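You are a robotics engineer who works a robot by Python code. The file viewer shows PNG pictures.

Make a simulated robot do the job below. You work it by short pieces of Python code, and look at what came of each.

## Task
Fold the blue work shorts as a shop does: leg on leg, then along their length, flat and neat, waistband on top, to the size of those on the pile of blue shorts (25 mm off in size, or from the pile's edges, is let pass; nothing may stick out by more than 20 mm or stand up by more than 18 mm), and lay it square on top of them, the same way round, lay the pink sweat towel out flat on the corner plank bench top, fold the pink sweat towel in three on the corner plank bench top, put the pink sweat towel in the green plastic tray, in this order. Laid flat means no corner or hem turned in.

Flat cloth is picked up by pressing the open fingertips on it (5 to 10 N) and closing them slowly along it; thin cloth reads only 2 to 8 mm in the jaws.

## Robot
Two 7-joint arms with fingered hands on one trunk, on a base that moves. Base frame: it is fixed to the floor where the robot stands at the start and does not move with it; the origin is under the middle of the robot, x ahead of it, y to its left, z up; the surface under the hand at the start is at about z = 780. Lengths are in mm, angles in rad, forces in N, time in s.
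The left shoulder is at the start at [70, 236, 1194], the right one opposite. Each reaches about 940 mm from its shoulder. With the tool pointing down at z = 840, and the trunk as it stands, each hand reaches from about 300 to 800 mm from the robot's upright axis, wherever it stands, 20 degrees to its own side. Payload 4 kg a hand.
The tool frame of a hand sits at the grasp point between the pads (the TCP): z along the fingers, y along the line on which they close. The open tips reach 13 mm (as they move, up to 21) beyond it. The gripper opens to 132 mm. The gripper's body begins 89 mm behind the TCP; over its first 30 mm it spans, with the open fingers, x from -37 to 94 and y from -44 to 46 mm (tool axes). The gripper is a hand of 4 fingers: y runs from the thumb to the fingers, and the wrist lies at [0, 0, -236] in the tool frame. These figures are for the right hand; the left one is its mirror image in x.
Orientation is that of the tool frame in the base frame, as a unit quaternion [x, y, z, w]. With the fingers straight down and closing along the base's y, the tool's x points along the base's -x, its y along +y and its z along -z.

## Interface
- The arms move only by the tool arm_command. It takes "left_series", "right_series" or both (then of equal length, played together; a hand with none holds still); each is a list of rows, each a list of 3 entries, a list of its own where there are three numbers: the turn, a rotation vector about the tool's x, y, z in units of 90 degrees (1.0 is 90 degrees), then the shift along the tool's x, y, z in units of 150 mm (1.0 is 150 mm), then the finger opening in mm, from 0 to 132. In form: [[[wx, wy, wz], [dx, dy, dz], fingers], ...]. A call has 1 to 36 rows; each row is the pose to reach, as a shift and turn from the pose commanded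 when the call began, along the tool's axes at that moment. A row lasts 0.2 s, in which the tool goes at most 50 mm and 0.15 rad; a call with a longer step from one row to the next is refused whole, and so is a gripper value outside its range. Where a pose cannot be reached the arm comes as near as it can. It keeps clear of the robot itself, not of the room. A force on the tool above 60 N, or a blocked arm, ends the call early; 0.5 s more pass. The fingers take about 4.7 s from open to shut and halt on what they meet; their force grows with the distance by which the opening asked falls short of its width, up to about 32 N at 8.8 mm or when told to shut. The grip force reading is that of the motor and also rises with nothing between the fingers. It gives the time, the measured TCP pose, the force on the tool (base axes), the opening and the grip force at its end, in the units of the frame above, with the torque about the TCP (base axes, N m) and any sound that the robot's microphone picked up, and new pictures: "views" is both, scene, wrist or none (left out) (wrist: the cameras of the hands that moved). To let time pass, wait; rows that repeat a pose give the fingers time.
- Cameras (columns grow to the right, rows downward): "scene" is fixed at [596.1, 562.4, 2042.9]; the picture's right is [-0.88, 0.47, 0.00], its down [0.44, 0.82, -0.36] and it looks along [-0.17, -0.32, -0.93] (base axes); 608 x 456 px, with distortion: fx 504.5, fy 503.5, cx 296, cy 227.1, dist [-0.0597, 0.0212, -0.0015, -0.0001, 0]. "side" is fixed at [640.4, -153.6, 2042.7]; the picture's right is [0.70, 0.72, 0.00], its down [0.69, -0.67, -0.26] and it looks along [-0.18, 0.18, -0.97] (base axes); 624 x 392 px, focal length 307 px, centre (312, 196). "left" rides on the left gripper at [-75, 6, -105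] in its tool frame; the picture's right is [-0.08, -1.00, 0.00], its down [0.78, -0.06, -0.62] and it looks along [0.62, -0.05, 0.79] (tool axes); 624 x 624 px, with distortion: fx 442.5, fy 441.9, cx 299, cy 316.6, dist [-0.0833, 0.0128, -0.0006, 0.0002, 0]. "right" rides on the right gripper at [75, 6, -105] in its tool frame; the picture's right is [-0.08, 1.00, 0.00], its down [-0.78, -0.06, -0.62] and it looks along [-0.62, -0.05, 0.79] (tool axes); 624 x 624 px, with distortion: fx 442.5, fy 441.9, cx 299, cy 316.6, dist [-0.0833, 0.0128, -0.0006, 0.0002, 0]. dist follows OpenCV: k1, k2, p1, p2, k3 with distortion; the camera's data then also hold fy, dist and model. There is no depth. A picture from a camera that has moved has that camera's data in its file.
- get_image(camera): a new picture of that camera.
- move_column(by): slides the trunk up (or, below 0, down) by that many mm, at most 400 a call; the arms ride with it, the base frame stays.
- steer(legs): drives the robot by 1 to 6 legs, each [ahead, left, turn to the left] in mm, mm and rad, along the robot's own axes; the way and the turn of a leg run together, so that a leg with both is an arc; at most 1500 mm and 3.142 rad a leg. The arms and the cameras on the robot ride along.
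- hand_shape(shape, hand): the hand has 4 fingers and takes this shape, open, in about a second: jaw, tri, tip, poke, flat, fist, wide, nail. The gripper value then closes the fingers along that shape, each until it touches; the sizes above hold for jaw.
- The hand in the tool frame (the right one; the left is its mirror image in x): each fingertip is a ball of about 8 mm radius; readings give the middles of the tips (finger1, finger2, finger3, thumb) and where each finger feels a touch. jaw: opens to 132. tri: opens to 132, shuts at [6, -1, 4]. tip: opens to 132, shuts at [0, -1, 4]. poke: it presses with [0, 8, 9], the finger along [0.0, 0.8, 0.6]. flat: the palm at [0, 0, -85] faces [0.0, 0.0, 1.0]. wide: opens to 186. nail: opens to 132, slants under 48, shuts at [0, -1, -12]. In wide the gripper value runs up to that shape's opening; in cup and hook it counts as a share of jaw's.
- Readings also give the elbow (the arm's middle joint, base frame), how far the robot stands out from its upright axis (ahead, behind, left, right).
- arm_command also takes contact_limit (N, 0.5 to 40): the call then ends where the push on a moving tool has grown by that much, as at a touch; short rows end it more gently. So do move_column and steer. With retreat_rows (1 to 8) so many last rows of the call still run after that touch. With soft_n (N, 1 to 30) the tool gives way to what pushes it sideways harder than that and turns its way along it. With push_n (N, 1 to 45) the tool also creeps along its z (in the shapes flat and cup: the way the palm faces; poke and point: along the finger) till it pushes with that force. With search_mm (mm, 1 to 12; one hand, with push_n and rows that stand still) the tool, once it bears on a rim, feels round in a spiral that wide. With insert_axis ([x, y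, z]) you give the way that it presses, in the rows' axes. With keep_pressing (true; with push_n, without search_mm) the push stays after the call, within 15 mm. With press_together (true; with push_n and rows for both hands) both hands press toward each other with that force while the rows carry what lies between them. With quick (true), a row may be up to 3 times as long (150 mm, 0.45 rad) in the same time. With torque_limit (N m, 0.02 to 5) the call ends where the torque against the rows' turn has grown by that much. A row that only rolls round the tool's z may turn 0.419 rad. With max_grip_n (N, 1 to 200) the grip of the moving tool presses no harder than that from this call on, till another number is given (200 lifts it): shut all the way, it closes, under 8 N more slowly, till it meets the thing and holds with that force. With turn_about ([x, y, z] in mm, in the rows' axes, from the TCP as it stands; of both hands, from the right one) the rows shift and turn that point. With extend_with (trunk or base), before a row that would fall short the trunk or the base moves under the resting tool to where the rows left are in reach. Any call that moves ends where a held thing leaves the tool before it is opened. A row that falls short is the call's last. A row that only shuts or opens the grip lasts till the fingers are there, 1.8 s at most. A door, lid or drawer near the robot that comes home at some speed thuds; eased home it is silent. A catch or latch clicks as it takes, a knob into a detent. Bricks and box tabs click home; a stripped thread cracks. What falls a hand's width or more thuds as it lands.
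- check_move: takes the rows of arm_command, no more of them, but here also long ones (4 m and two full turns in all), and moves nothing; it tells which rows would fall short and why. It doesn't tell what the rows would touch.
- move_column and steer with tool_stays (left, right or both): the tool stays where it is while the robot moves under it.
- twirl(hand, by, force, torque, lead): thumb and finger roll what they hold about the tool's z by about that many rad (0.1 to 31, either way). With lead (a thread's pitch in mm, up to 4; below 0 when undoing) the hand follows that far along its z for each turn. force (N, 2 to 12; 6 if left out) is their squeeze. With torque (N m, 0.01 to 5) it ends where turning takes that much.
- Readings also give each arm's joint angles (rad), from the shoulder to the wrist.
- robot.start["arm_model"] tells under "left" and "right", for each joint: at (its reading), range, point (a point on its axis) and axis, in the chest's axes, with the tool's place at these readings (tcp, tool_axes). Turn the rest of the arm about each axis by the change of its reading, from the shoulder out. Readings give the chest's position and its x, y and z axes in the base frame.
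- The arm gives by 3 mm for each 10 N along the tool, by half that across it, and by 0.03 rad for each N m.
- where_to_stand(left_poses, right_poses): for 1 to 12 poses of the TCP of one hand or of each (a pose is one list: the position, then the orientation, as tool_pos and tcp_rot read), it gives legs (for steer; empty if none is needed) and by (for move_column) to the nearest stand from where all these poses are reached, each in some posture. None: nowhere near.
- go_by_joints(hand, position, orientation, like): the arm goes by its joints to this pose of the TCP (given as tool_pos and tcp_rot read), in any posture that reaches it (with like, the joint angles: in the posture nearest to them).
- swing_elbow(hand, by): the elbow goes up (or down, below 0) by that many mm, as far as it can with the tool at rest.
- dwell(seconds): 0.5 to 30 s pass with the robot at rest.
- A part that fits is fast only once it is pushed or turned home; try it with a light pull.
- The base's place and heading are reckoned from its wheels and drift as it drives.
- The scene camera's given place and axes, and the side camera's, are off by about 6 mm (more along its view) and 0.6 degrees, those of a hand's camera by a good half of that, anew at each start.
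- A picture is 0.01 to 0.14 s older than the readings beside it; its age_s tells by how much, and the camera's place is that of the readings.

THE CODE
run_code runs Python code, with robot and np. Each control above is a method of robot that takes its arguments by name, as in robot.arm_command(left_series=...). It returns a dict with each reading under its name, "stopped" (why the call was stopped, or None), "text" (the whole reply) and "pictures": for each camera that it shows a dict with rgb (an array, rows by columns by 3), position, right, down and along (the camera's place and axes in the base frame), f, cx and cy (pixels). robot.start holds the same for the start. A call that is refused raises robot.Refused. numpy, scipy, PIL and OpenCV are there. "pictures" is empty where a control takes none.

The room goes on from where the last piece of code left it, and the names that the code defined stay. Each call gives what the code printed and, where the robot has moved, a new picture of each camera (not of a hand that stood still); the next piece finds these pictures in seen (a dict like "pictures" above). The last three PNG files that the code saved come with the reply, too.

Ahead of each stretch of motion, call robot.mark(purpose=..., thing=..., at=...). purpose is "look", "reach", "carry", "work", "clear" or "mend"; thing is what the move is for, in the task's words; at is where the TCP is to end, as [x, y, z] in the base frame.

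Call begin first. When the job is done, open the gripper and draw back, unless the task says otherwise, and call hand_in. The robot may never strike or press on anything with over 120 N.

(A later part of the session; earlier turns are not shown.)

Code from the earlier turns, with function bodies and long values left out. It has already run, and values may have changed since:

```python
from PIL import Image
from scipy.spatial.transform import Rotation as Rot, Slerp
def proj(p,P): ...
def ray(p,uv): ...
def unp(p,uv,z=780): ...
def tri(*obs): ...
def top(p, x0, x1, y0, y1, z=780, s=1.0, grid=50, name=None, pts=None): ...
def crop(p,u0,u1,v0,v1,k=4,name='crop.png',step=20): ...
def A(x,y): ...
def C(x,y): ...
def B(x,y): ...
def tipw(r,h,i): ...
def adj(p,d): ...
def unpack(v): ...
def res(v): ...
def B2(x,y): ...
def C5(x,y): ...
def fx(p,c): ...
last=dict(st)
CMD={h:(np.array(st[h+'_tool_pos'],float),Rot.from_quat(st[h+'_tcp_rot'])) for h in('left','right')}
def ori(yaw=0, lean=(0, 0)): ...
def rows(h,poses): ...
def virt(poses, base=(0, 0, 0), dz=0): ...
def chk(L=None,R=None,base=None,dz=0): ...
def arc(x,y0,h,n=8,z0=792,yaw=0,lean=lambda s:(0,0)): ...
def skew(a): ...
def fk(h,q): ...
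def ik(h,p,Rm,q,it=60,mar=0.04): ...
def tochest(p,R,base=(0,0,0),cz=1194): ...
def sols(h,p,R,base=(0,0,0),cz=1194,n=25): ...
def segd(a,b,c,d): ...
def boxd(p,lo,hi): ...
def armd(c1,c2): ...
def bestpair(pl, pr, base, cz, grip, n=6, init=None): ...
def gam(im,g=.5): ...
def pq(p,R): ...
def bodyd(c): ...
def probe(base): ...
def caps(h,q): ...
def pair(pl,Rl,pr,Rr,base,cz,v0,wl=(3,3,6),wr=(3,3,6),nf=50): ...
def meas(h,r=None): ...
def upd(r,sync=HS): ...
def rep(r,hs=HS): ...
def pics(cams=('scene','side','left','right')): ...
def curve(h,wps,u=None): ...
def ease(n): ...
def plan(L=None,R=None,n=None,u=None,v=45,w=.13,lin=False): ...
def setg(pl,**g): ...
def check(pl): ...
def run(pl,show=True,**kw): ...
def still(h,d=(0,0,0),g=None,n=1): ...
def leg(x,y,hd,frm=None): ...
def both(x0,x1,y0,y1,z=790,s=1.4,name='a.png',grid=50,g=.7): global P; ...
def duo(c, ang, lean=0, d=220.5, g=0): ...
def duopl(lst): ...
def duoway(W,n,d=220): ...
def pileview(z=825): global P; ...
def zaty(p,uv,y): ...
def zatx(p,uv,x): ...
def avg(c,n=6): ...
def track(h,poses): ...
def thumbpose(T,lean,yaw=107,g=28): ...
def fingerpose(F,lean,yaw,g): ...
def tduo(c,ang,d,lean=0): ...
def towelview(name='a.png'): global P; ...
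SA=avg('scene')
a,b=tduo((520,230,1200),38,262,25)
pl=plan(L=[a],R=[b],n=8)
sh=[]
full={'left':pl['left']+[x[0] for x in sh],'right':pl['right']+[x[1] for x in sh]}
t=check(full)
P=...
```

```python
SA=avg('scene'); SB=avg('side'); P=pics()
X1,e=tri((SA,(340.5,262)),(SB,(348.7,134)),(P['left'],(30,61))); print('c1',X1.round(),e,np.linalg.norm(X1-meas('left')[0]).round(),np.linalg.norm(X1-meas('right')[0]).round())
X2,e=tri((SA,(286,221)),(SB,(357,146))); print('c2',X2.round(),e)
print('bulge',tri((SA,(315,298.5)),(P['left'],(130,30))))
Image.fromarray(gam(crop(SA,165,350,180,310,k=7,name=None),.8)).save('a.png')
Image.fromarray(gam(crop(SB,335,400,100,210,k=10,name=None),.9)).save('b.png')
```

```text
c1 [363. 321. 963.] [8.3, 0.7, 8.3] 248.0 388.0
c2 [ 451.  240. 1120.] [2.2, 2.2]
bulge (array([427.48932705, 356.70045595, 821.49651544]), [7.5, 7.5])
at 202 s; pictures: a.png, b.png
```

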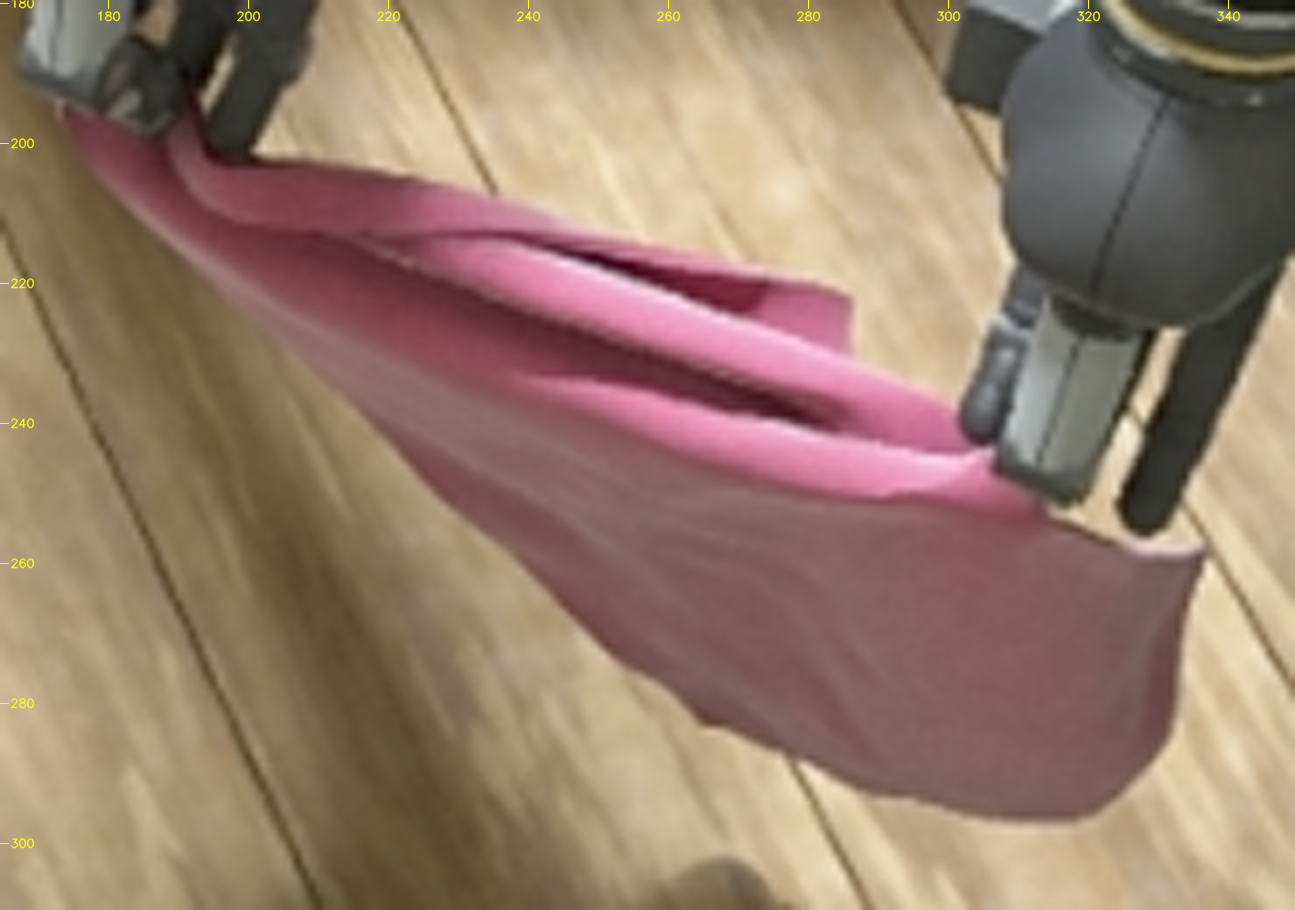

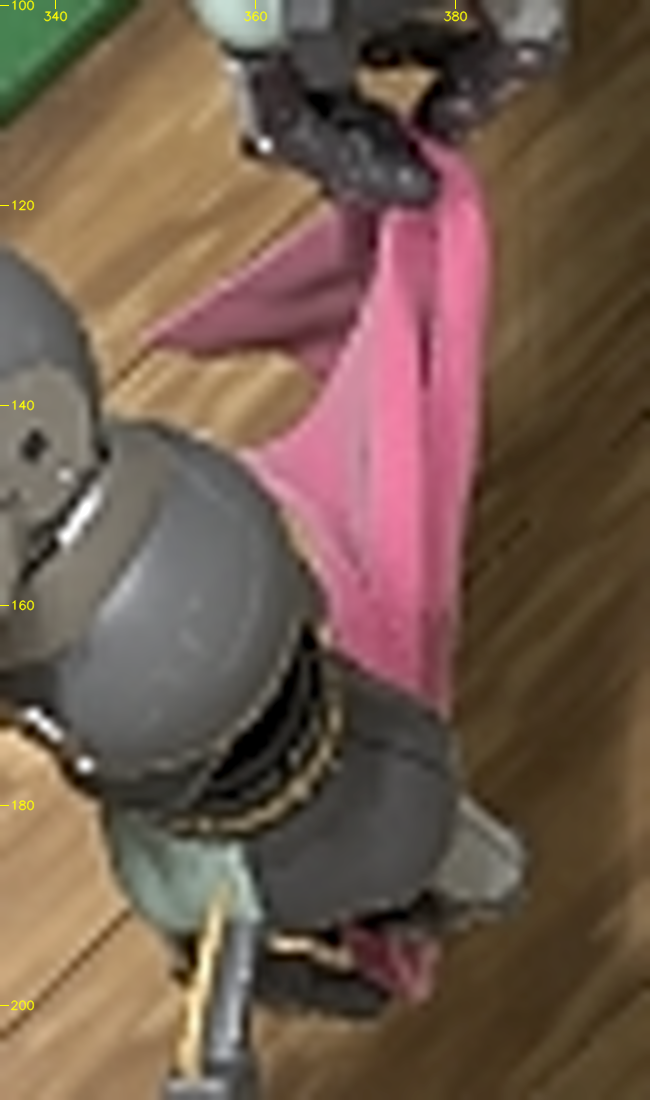

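```python
a,b=tduo((520,230,1200),38,345,25)
robot.mark(purpose='work',thing='pink sweat towel',at=list(map(float,b[0].round())))
pl=plan(L=[a],R=[b],n=12,lin=True); print(check(pl))
r=run(pl,contact_limit=6); print(np.linalg.norm(meas('left')[0]-meas('right')[0]),r['left_fingertips'],r['right_fingertips'])
P=pics(); a_=crop(P['scene'],130,390,150,380,k=3,name=None); b_=crop(P['side'],300,460,60,240,k=4,name=None)
im=np.zeros((720,780+640,3),np.uint8); im[:690,:780]=a_; im[:720,780:]=b_; Image.fromarray(im).save('a.png')
```

```text
every row is in reach
t 204.1 stopped stopped in row 7 (left hand): the force on the tool changed by as much as was asked; the commanded pose now lies on the row's line, as far along as the tool got base [51.7, 87.6, 0.604] chest z 1270.1
  left [431.5, 342.3, 1199.1] z [ 0.34  0.26 -0.91] y [-0.72 -0.55 -0.42] F [2.0, -3.4, -1.0] w 0.0 gf 15.7 q [2.545, 0.173, -1.847, 2.042, -1.19, 0.394, 0.347]
  right [609.2, 115.9, 1200.2] z [ 0.33  0.26 -0.91] y [-0.71 -0.56 -0.42] F [-2.5, 3.1, -0.1] w 0.3 gf 15.9 q [2.686, 1.049, -2.117, 2.251, -1.388, 0.295, -0.485]
   ! left joints allow a turn about the tool's z of: [3.491, -2.618]
   ! right joints allow a turn about the tool's z of: [3.491, -2.443]
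   ! stopped in row 7 (left hand): the force on the tool changed by as much as was asked; the commanded pose now lies on the row's line, as far along as the tool got
287.81150081259784 [[-23.4, -3.7, 0.7], [0.6, 13.9, 7.7], [22.6, 3.0, 1.4], [-0.5, -2.9, 2.4]] [[22.9, 4.7, 4.3], [0.2, 16.0, 6.1], [-23.0, 0.7, 1.9], [0.4, -4.2, 0.2]]
at 207 s; pictures: scene, right, left, side, a.png
```

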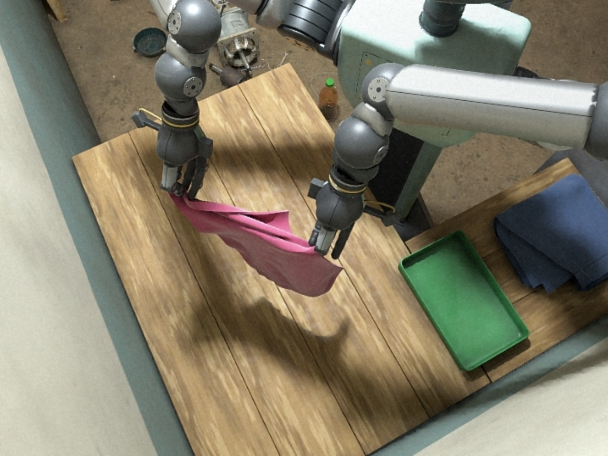

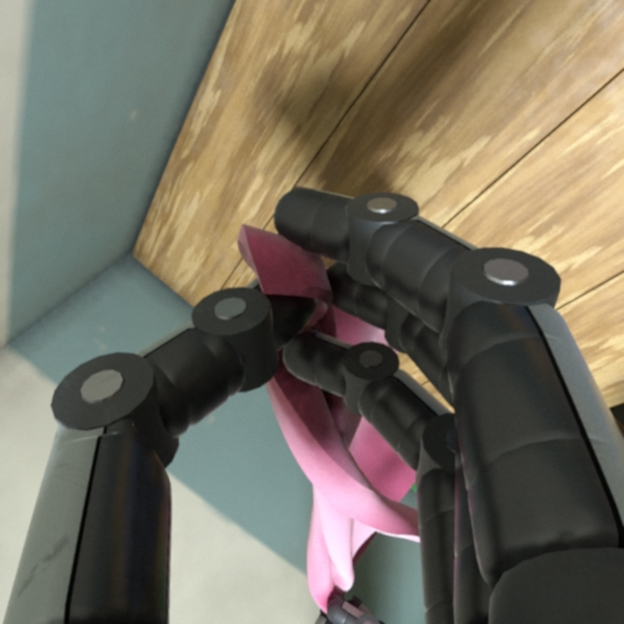

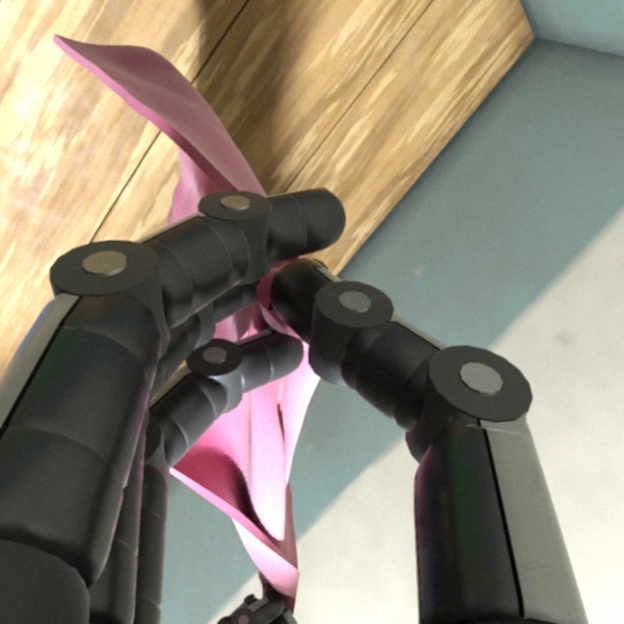

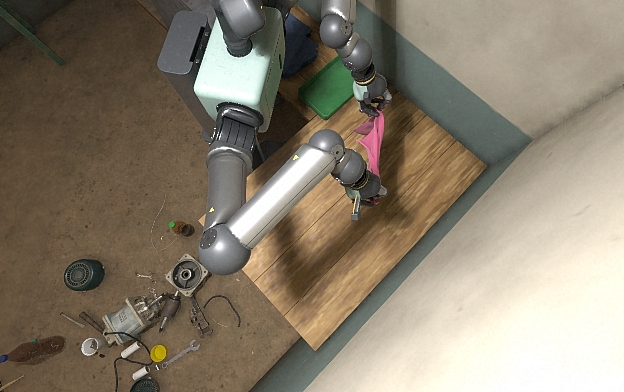

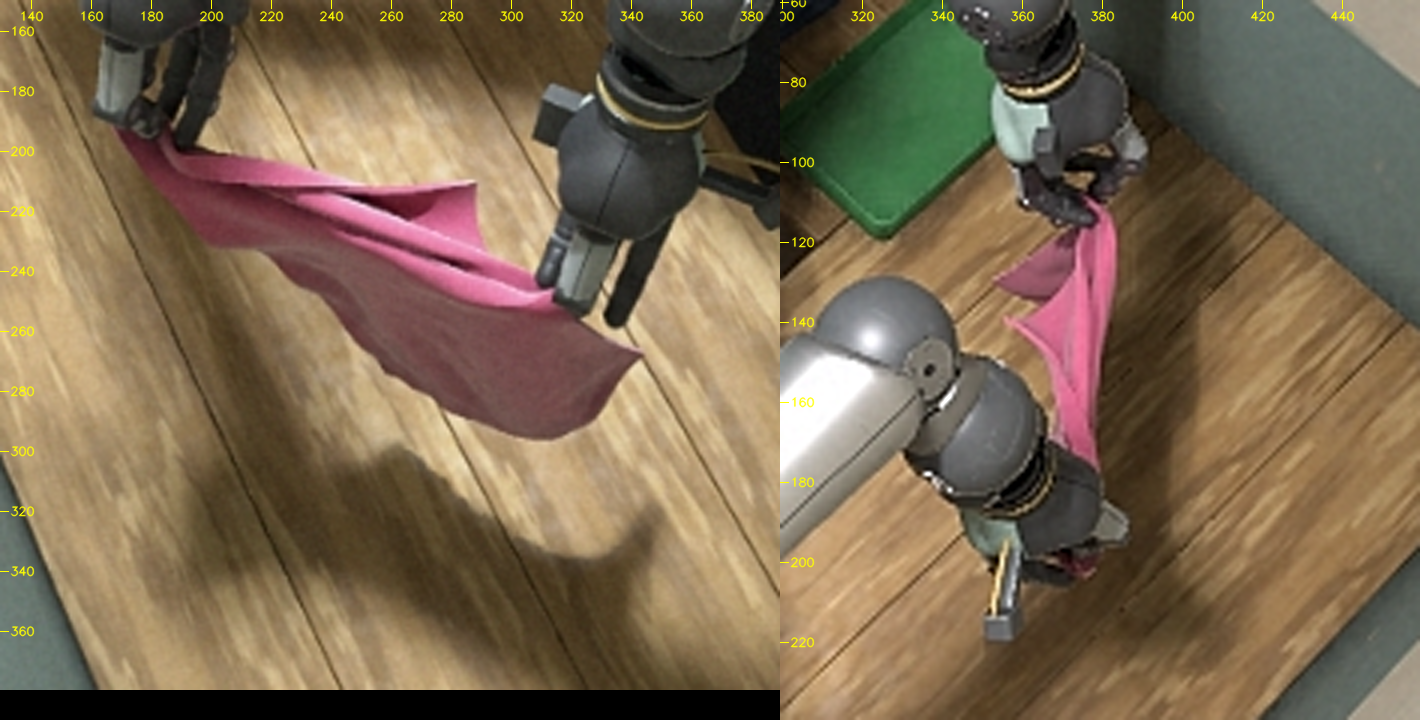

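```python
robot.mark(purpose='mend',thing='pink sweat towel',at=[600,90,1060])
pR,RR_=CMD['right']; l=np.array([-np.sin(np.radians(38)),np.cos(np.radians(38)),0])
pl=plan(R=[(pR+l*60,RR_,0)],n=4)
p,R,_=pl['right'][-1]; pl['right']+=[(p,R,g) for g in (8,16,24,32,40,48)]
run(pl,show=False)
Rv=Rot.from_rotvec(np.radians(35)*np.array([np.cos(np.radians(38)),np.sin(np.radians(38)),0]))*ori(128)
pl=plan(R=[((610,110,1170),ori(128,(5,20)),56),((590,110,1050),Rv,56)],n=10)
t=check(pl); print(t)
if 'every row' in t: r=run(pl)
P=pics(); a_=crop(P['scene'],220,420,170,370,k=4,name=None); b_=crop(P['side'],300,460,60,240,k=4,name=None)
im=np.zeros((800,800+640,3),np.uint8); im[:,:800]=a_; im[:720,800:]=b_; Image.fromarray(im).save('a.png')
```

```text
every row is in reach
t 215.3 stopped None base [51.7, 87.6, 0.604] chest z 1270.1
  right [589.7, 109.4, 1050.5] z [-0.35  0.45 -0.82] y [-0.79 -0.62  0.  ] F [-0.4, -0.4, -0.4] w 55.1 gf 0.1 q [2.18, 1.269, -2.159, 1.922, -1.122, 0.66, -0.866]
   ! right joints allow a turn about the tool's z of: [3.84, -2.094]
at 216 s; pictures: scene, right, side, a.png
```

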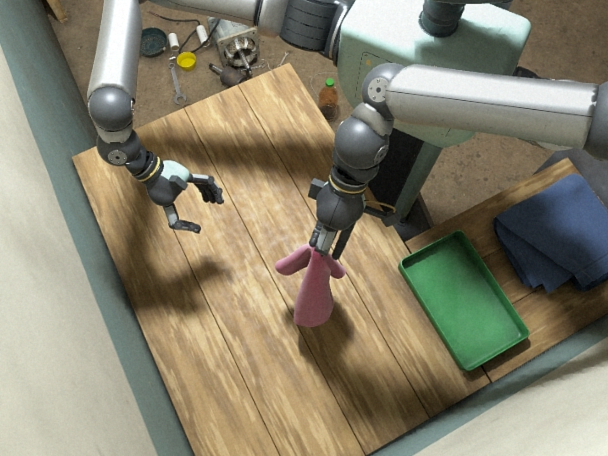

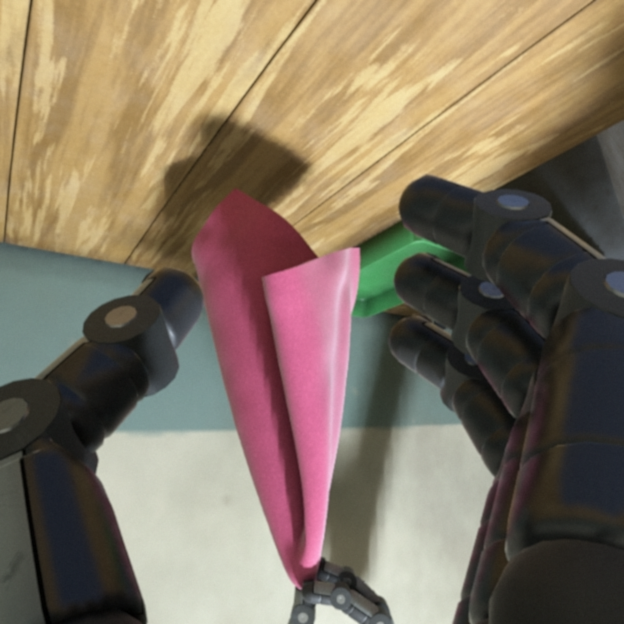

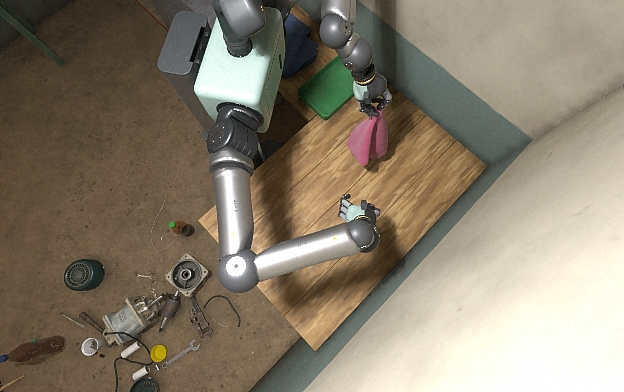

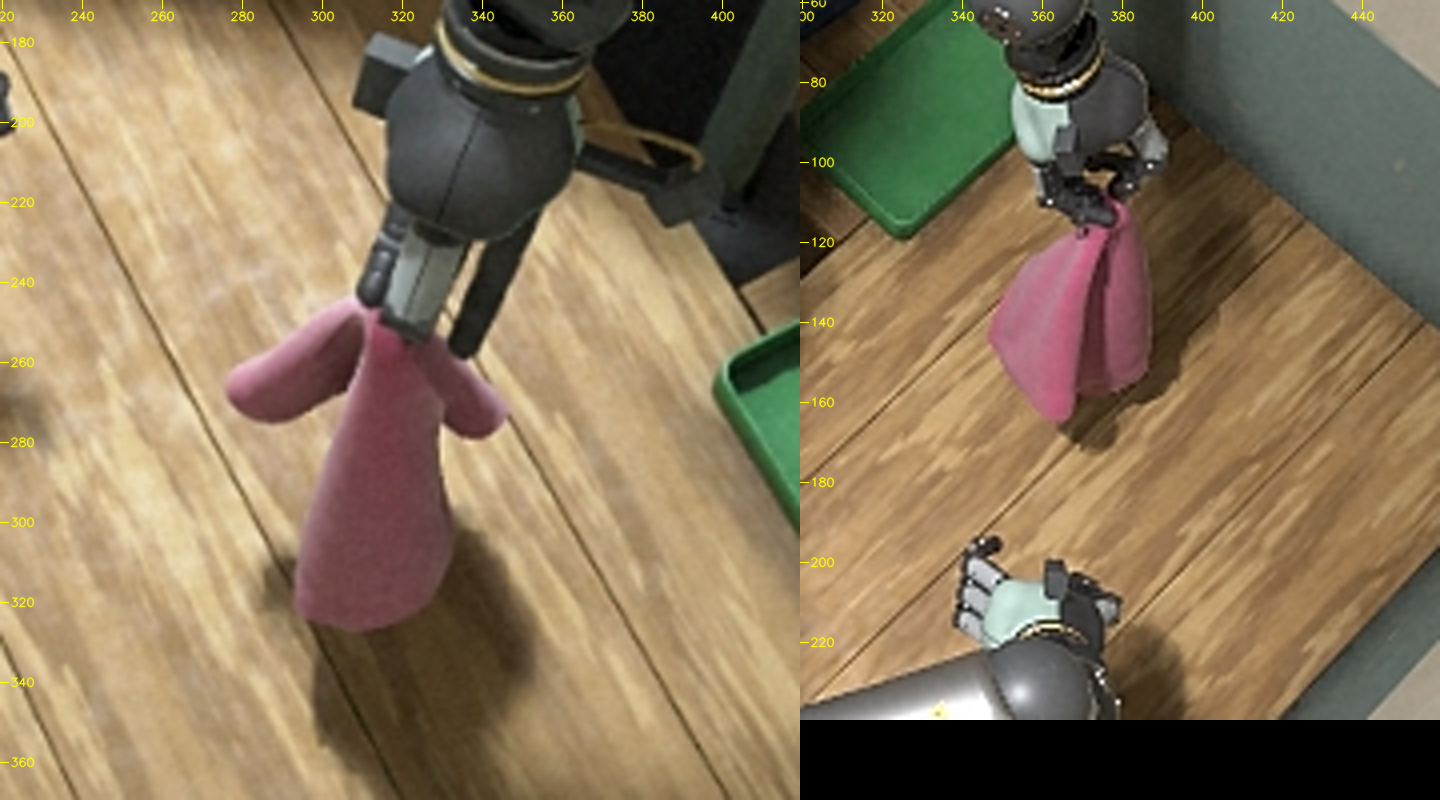

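```python
P=pics(); SA=avg('scene'); SB=avg('side')
print(meas('left')[0],meas('right')[0],last['t'])
Image.fromarray(gam(crop(P['right'],170,400,160,610,k=3,name=None),1.0)).save('a.png')
a_=gam(crop(SA,265,360,225,340,k=7,name=None),.8); b_=gam(crop(SB,335,400,100,175,k=10,name=None),.9)
im=np.zeros((805,665+650,3),np.uint8); im[:,:665]=a_; im[:750,665:]=b_; Image.fromarray(im).save('b.png')
Image.fromarray(P['left']['rgb']).save('c.png')
```

```text
[ 430.8  343.2 1199.1] [ 589.7  109.4 1050.5] 215.3
at 216 s; pictures: a.png, b.png, c.png
```

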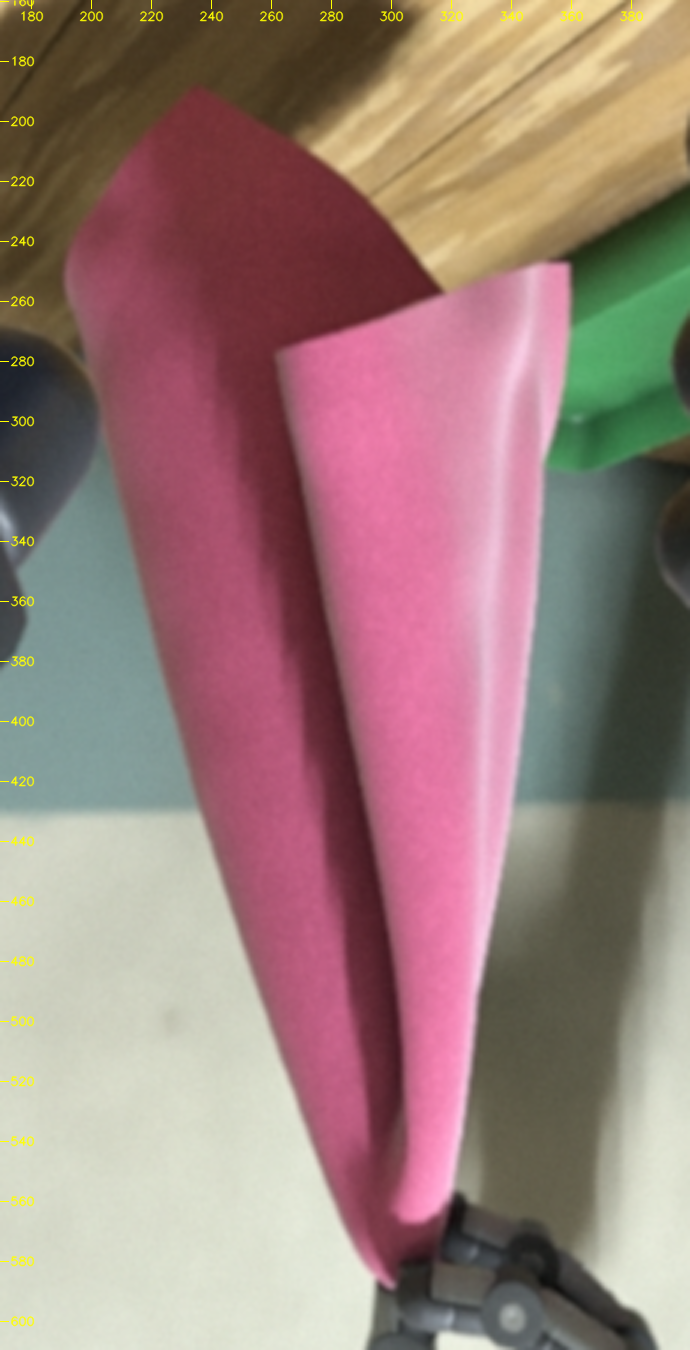

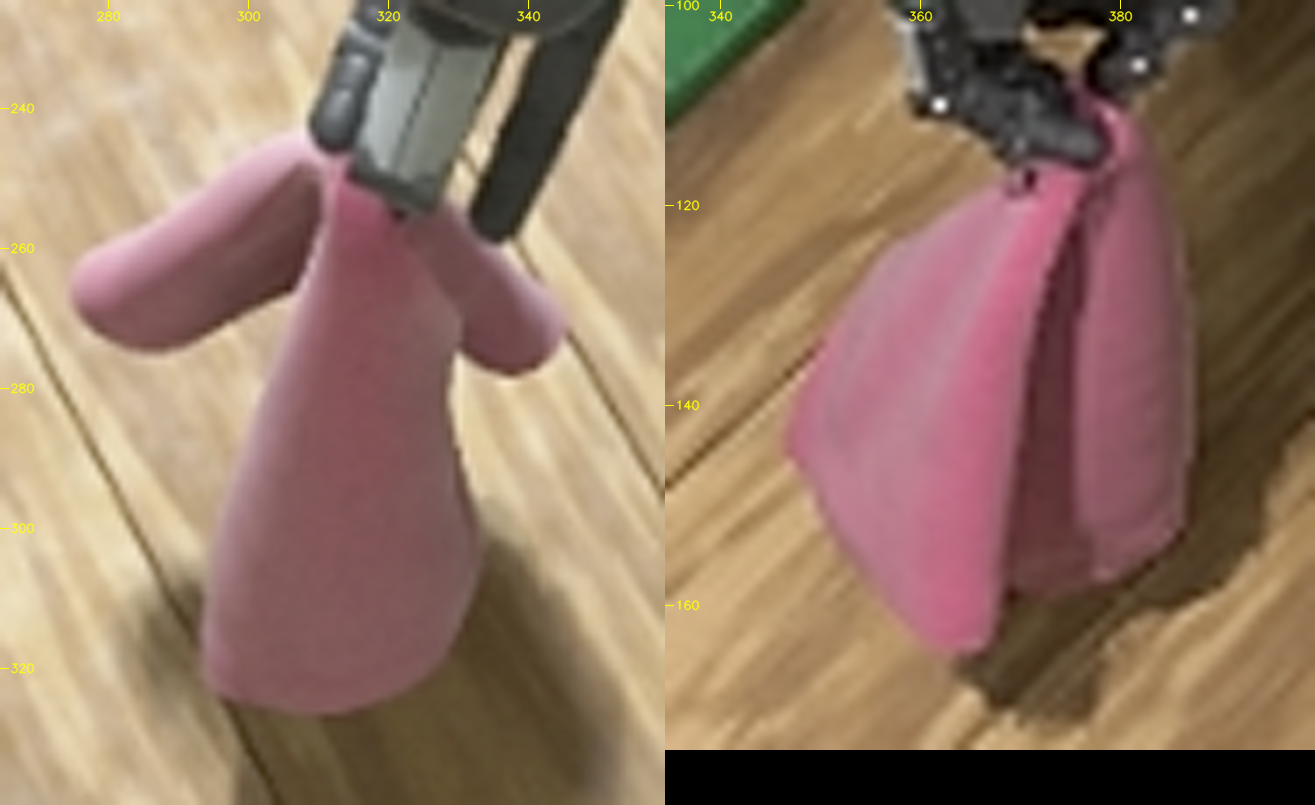

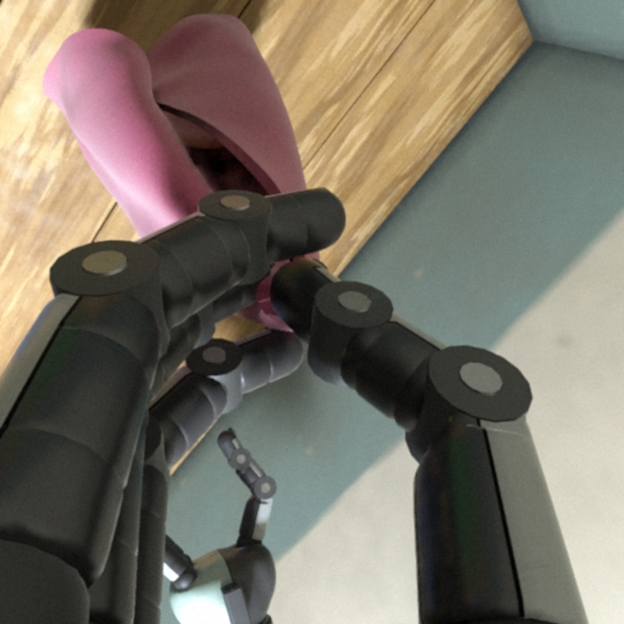

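```python
g=meas('left')[0]
def sh(n,*o):
    X,e=tri(*o); print(n,X.round(),e,'from grip',np.linalg.norm(X-g).round())
sh('lobe1',(P['right'],(263,277)),(SA,(277,269)),(SB,(365,164.5)))
sh('lobe1b',(SA,(277,269)),(SB,(365,164.5)))
sh('lobe2',(P['right'],(358,248)),(SB,(347,143.5)))
sh('lobe2b',(SA,(344,272)),(P['left'],(50,75)),(SB,(347,143.5)))
sh('lobe3',(P['right'],(193,250)),(SA,(295,322)),(SB,(385,152)))
sh('low',(P['right'],(237,189)),(SB,(369,158.5)))
for z in (790,820,850): print(z,unp(P['right'],[(237,189)],z).round())
Image.fromarray(gam(crop(P['left'],30,330,0,260,k=4,name=None),.6)).save('a.png')
```

```text
lobe1 [496. 278. 966.] [6.7, 2.8, 5.1] from grip 251.0
lobe1b [493. 276. 958.] [0.0, 0.0] from grip 258.0
lobe2 [371. 313. 898.] [0.9, 0.9] from grip 309.0
lobe2b [365. 323. 888.] [20.9, 15.2, 6.5] from grip 319.0
lobe3 [509. 393. 901.] [6.4, 3.1, 4.7] from grip 312.0
low [476. 361. 835.] [7.6, 7.6] from grip 367.0
790 [[451. 427. 790.]]
820 [[472. 386. 820.]]
850 [[492. 345. 850.]]
at 216 s; pictures: a.png
```

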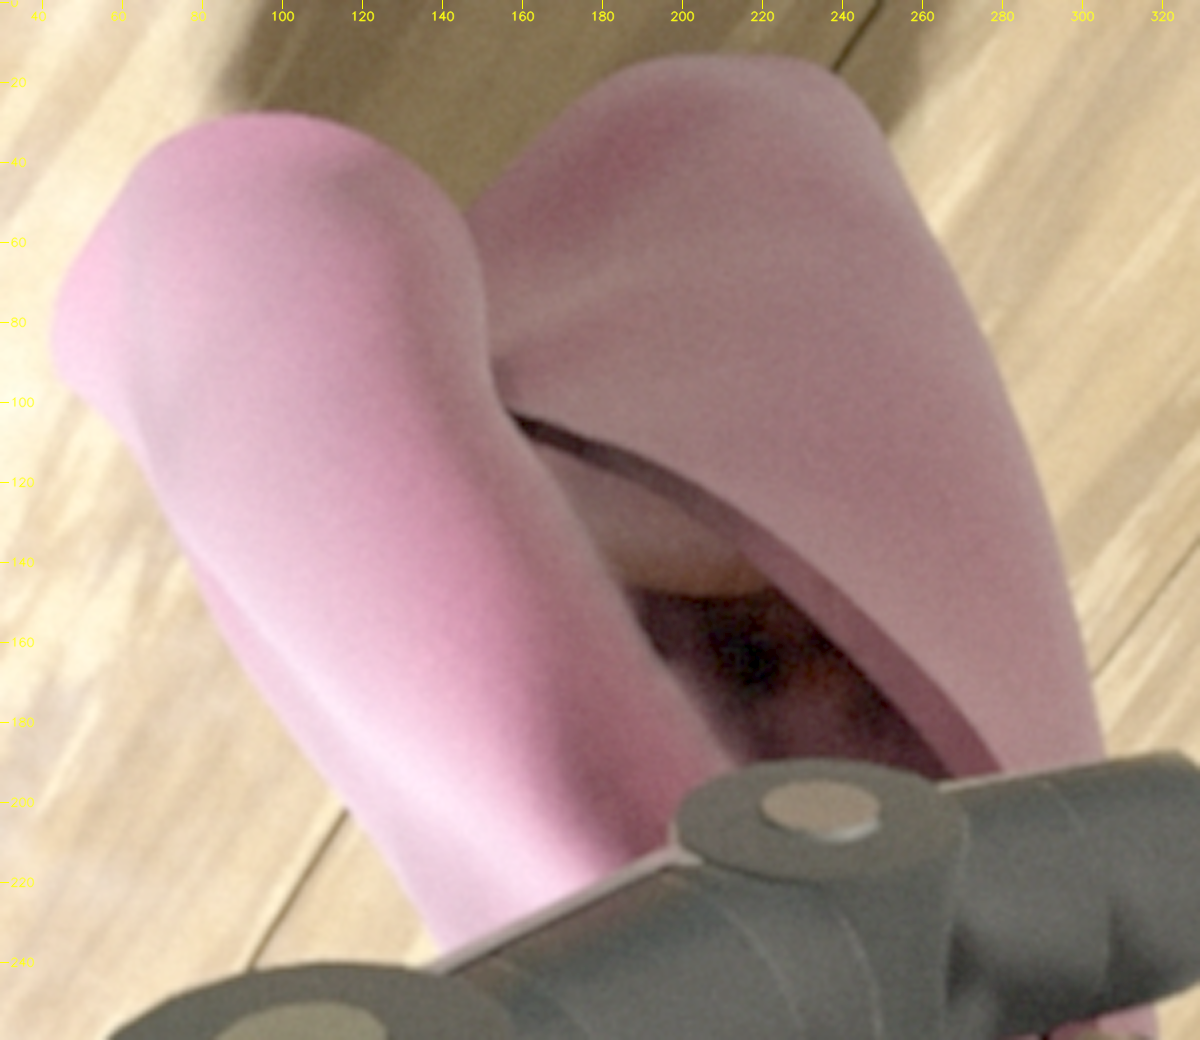

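```python
import inspect
P=pics()
from PIL import Image
for k in ['scene','side','left']:
    Image.fromarray(P[k]['rgb']).resize((P[k]['rgb'].shape[1]*2,P[k]['rgb'].shape[0]*2),Image.LANCZOS).save(k+'.png')
print(meas('left'),meas('right'))
```

```text
(array([ 430.8,  343.2, 1199.1]), Rotation.from_matrix(array([[ 0.61188841, -0.71679312,  0.33436536],
                            [-0.7909431 , -0.55384929,  0.26011532],
                            [-0.00126085, -0.42362552, -0.90583653]]))) (array([ 589.7,  109.4, 1050.5]), Rotation.from_matrix(array([[ 5.03688860e-01, -7.87966057e-01, -3.54128543e-01],
                            [-6.44883494e-01, -6.15718603e-01,  4.52786794e-01],
                            [-5.74824157e-01,  3.07988296e-04, -8.18276905e-01]])))
at 216 s; pictures: scene.png, side.png, left.png
```

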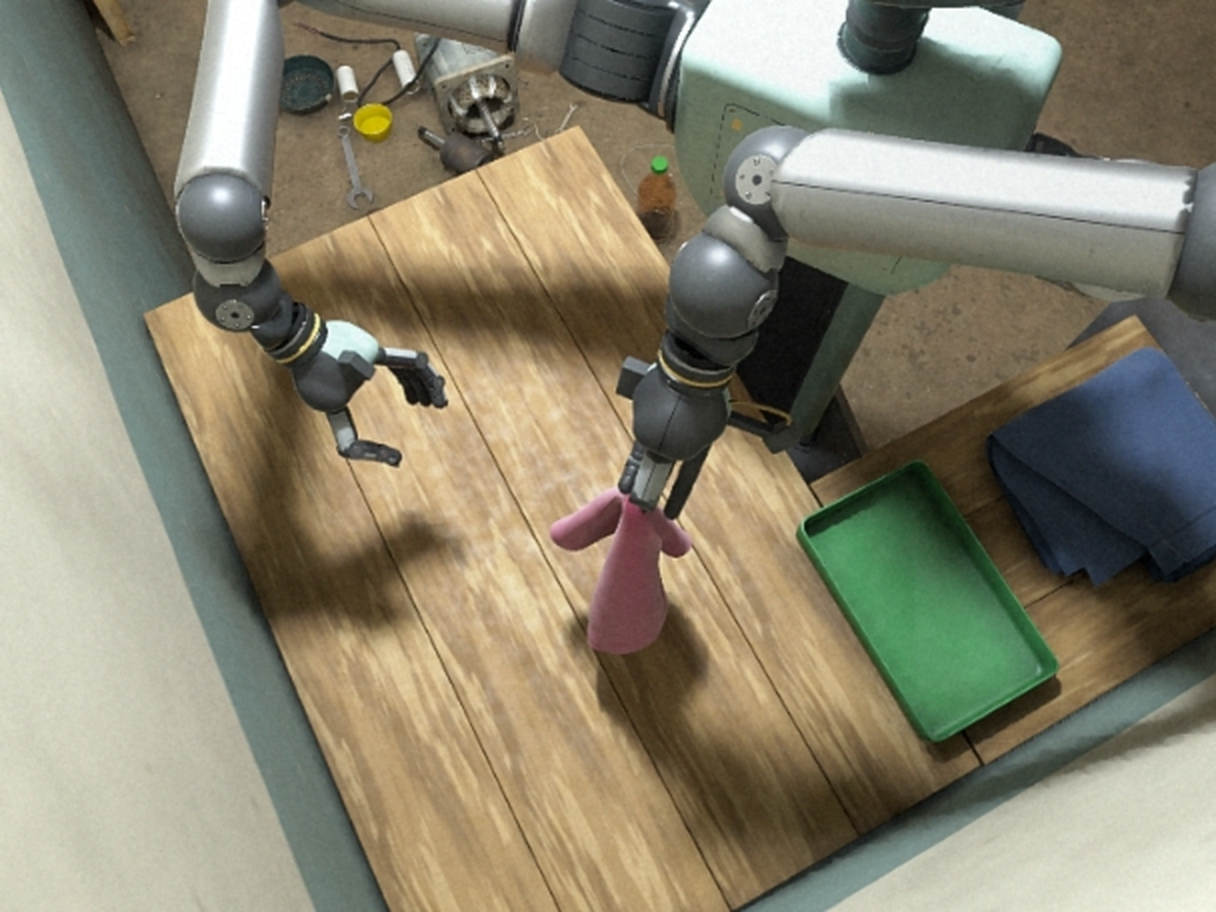

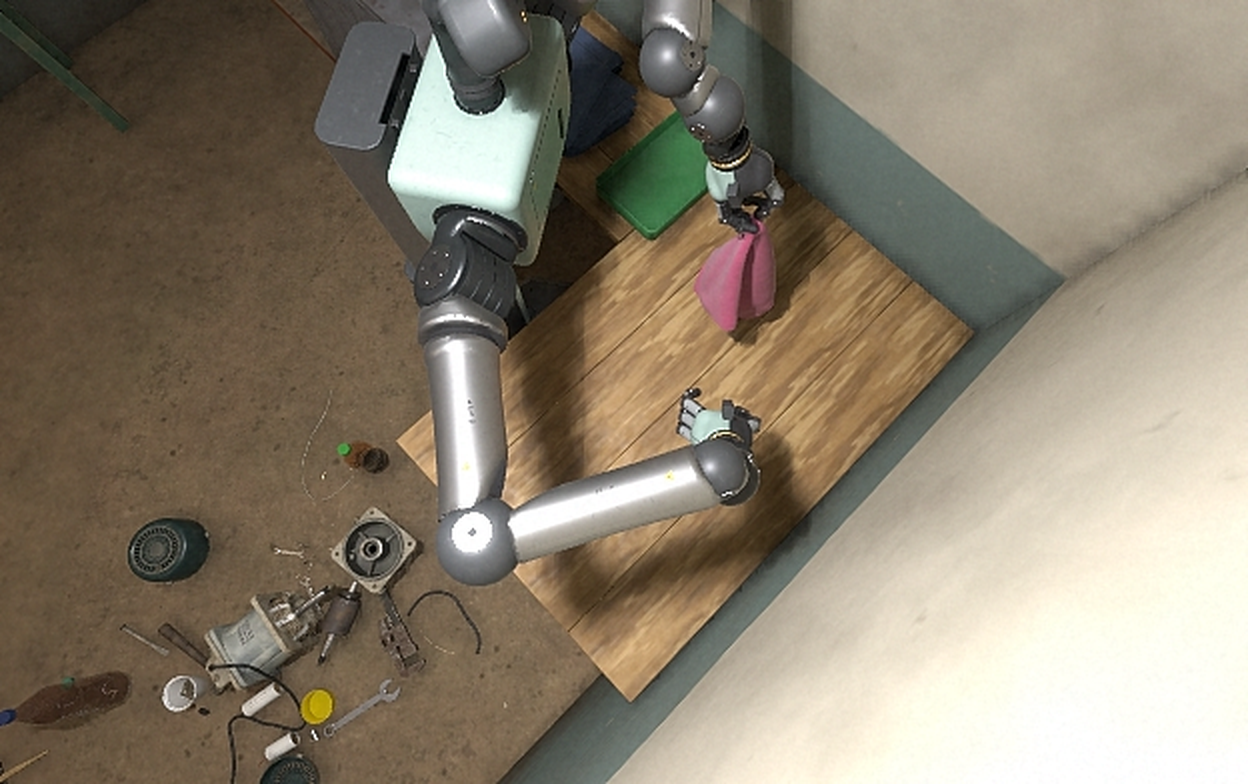

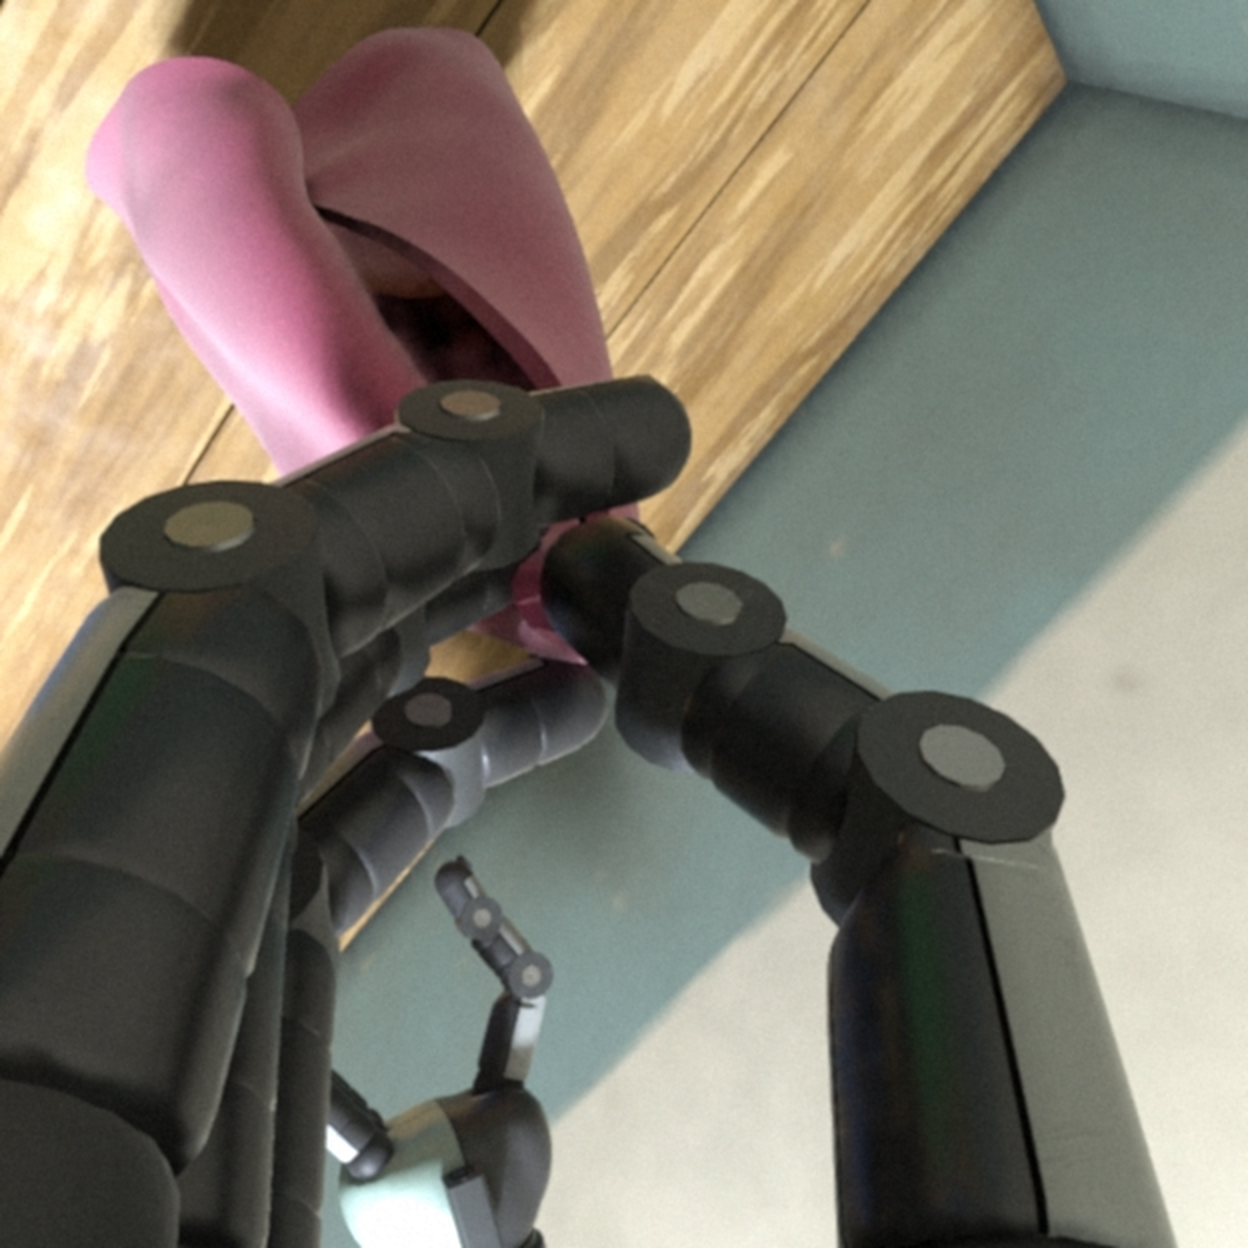

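```python
Image.fromarray(gam(avg('right')['rgb'],.8)).resize((1248,1248),Image.LANCZOS).save('right.png')
S=avg('side');C=avg('scene')
crop(S,335,405,100,180,k=11,name='a.png',step=10); crop(C,265,355,235,335,k=9,name='b.png',step=10)
print(last['left_joint angles'],last['right_joint angles'],last['robot x, y, heading'],last['chest position'])
print(last['text'])
```

```text
[2.546, 0.175, -1.847, 2.046, -1.196, 0.396, 0.347] [2.18, 1.269, -2.159, 1.922, -1.122, 0.66, -0.866] [51.7, 87.6, 0.604] [52.0, 85.5, 1270.1]
t: 215.3
left_tool_pos: [430.8, 343.2, 1199.1]
left_tcp_rot: [0.876, -0.43, 0.095, -0.195]
left_wrist_force: [-0.6, 0.0, -2.0]
left_moment: [0.05, -0.17, -0.04]
left_gripper_width: 0.0
left_finger_force: 16.0
left_shape: jaw
left_fingertips: [[-23.4, -3.7, 0.7], [0.6, 13.9, 7.7], [22.6, 3.0, 1.4], [-0.5, -2.9, 2.4]]
left_joint angles: [2.546, 0.175, -1.847, 2.046, -1.196, 0.396, 0.347]
left_elbow: [121.1, 458.0, 1553.0]
right_tool_pos: [589.7, 109.4, 1050.5]
right_tcp_rot: [0.857, -0.418, -0.271, -0.132]
right_wrist_force: [-0.4, -0.4, -0.4]
right_moment: [0.08, -0.02, -0.01]
right_gripper_width: 55.1
right_finger_force: 0.1
right_shape: jaw
right_fingertips: [[23.4, 35.8, 4.8], [0.0, 36.1, 6.2], [-22.9, 34.5, 5.0], [0.1, -37.0, 3.9]]
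right_joint angles: [2.18, 1.269, -2.159, 1.922, -1.122, 0.66, -0.866]
right_elbow: [516.9, -271.0, 1329.1]
right joints allow a turn about the tool's z of: [3.84, -2.094]
trunk travel left (down, up): [-750.0, 190.0]
robot x, y, heading: [51.7, 87.6, 0.604]
stands out: [530.0, 290.0, 340.0, 640.0]
chest position: [52.0, 85.5, 1270.1]
chest axes: [[0.8242, 0.5664, -0.003], [-0.5663, 0.8242, 0.0017], [0.0034, 0.0003, 1.0]]
at 216 s; pictures: right.png, a.png, b.png
```

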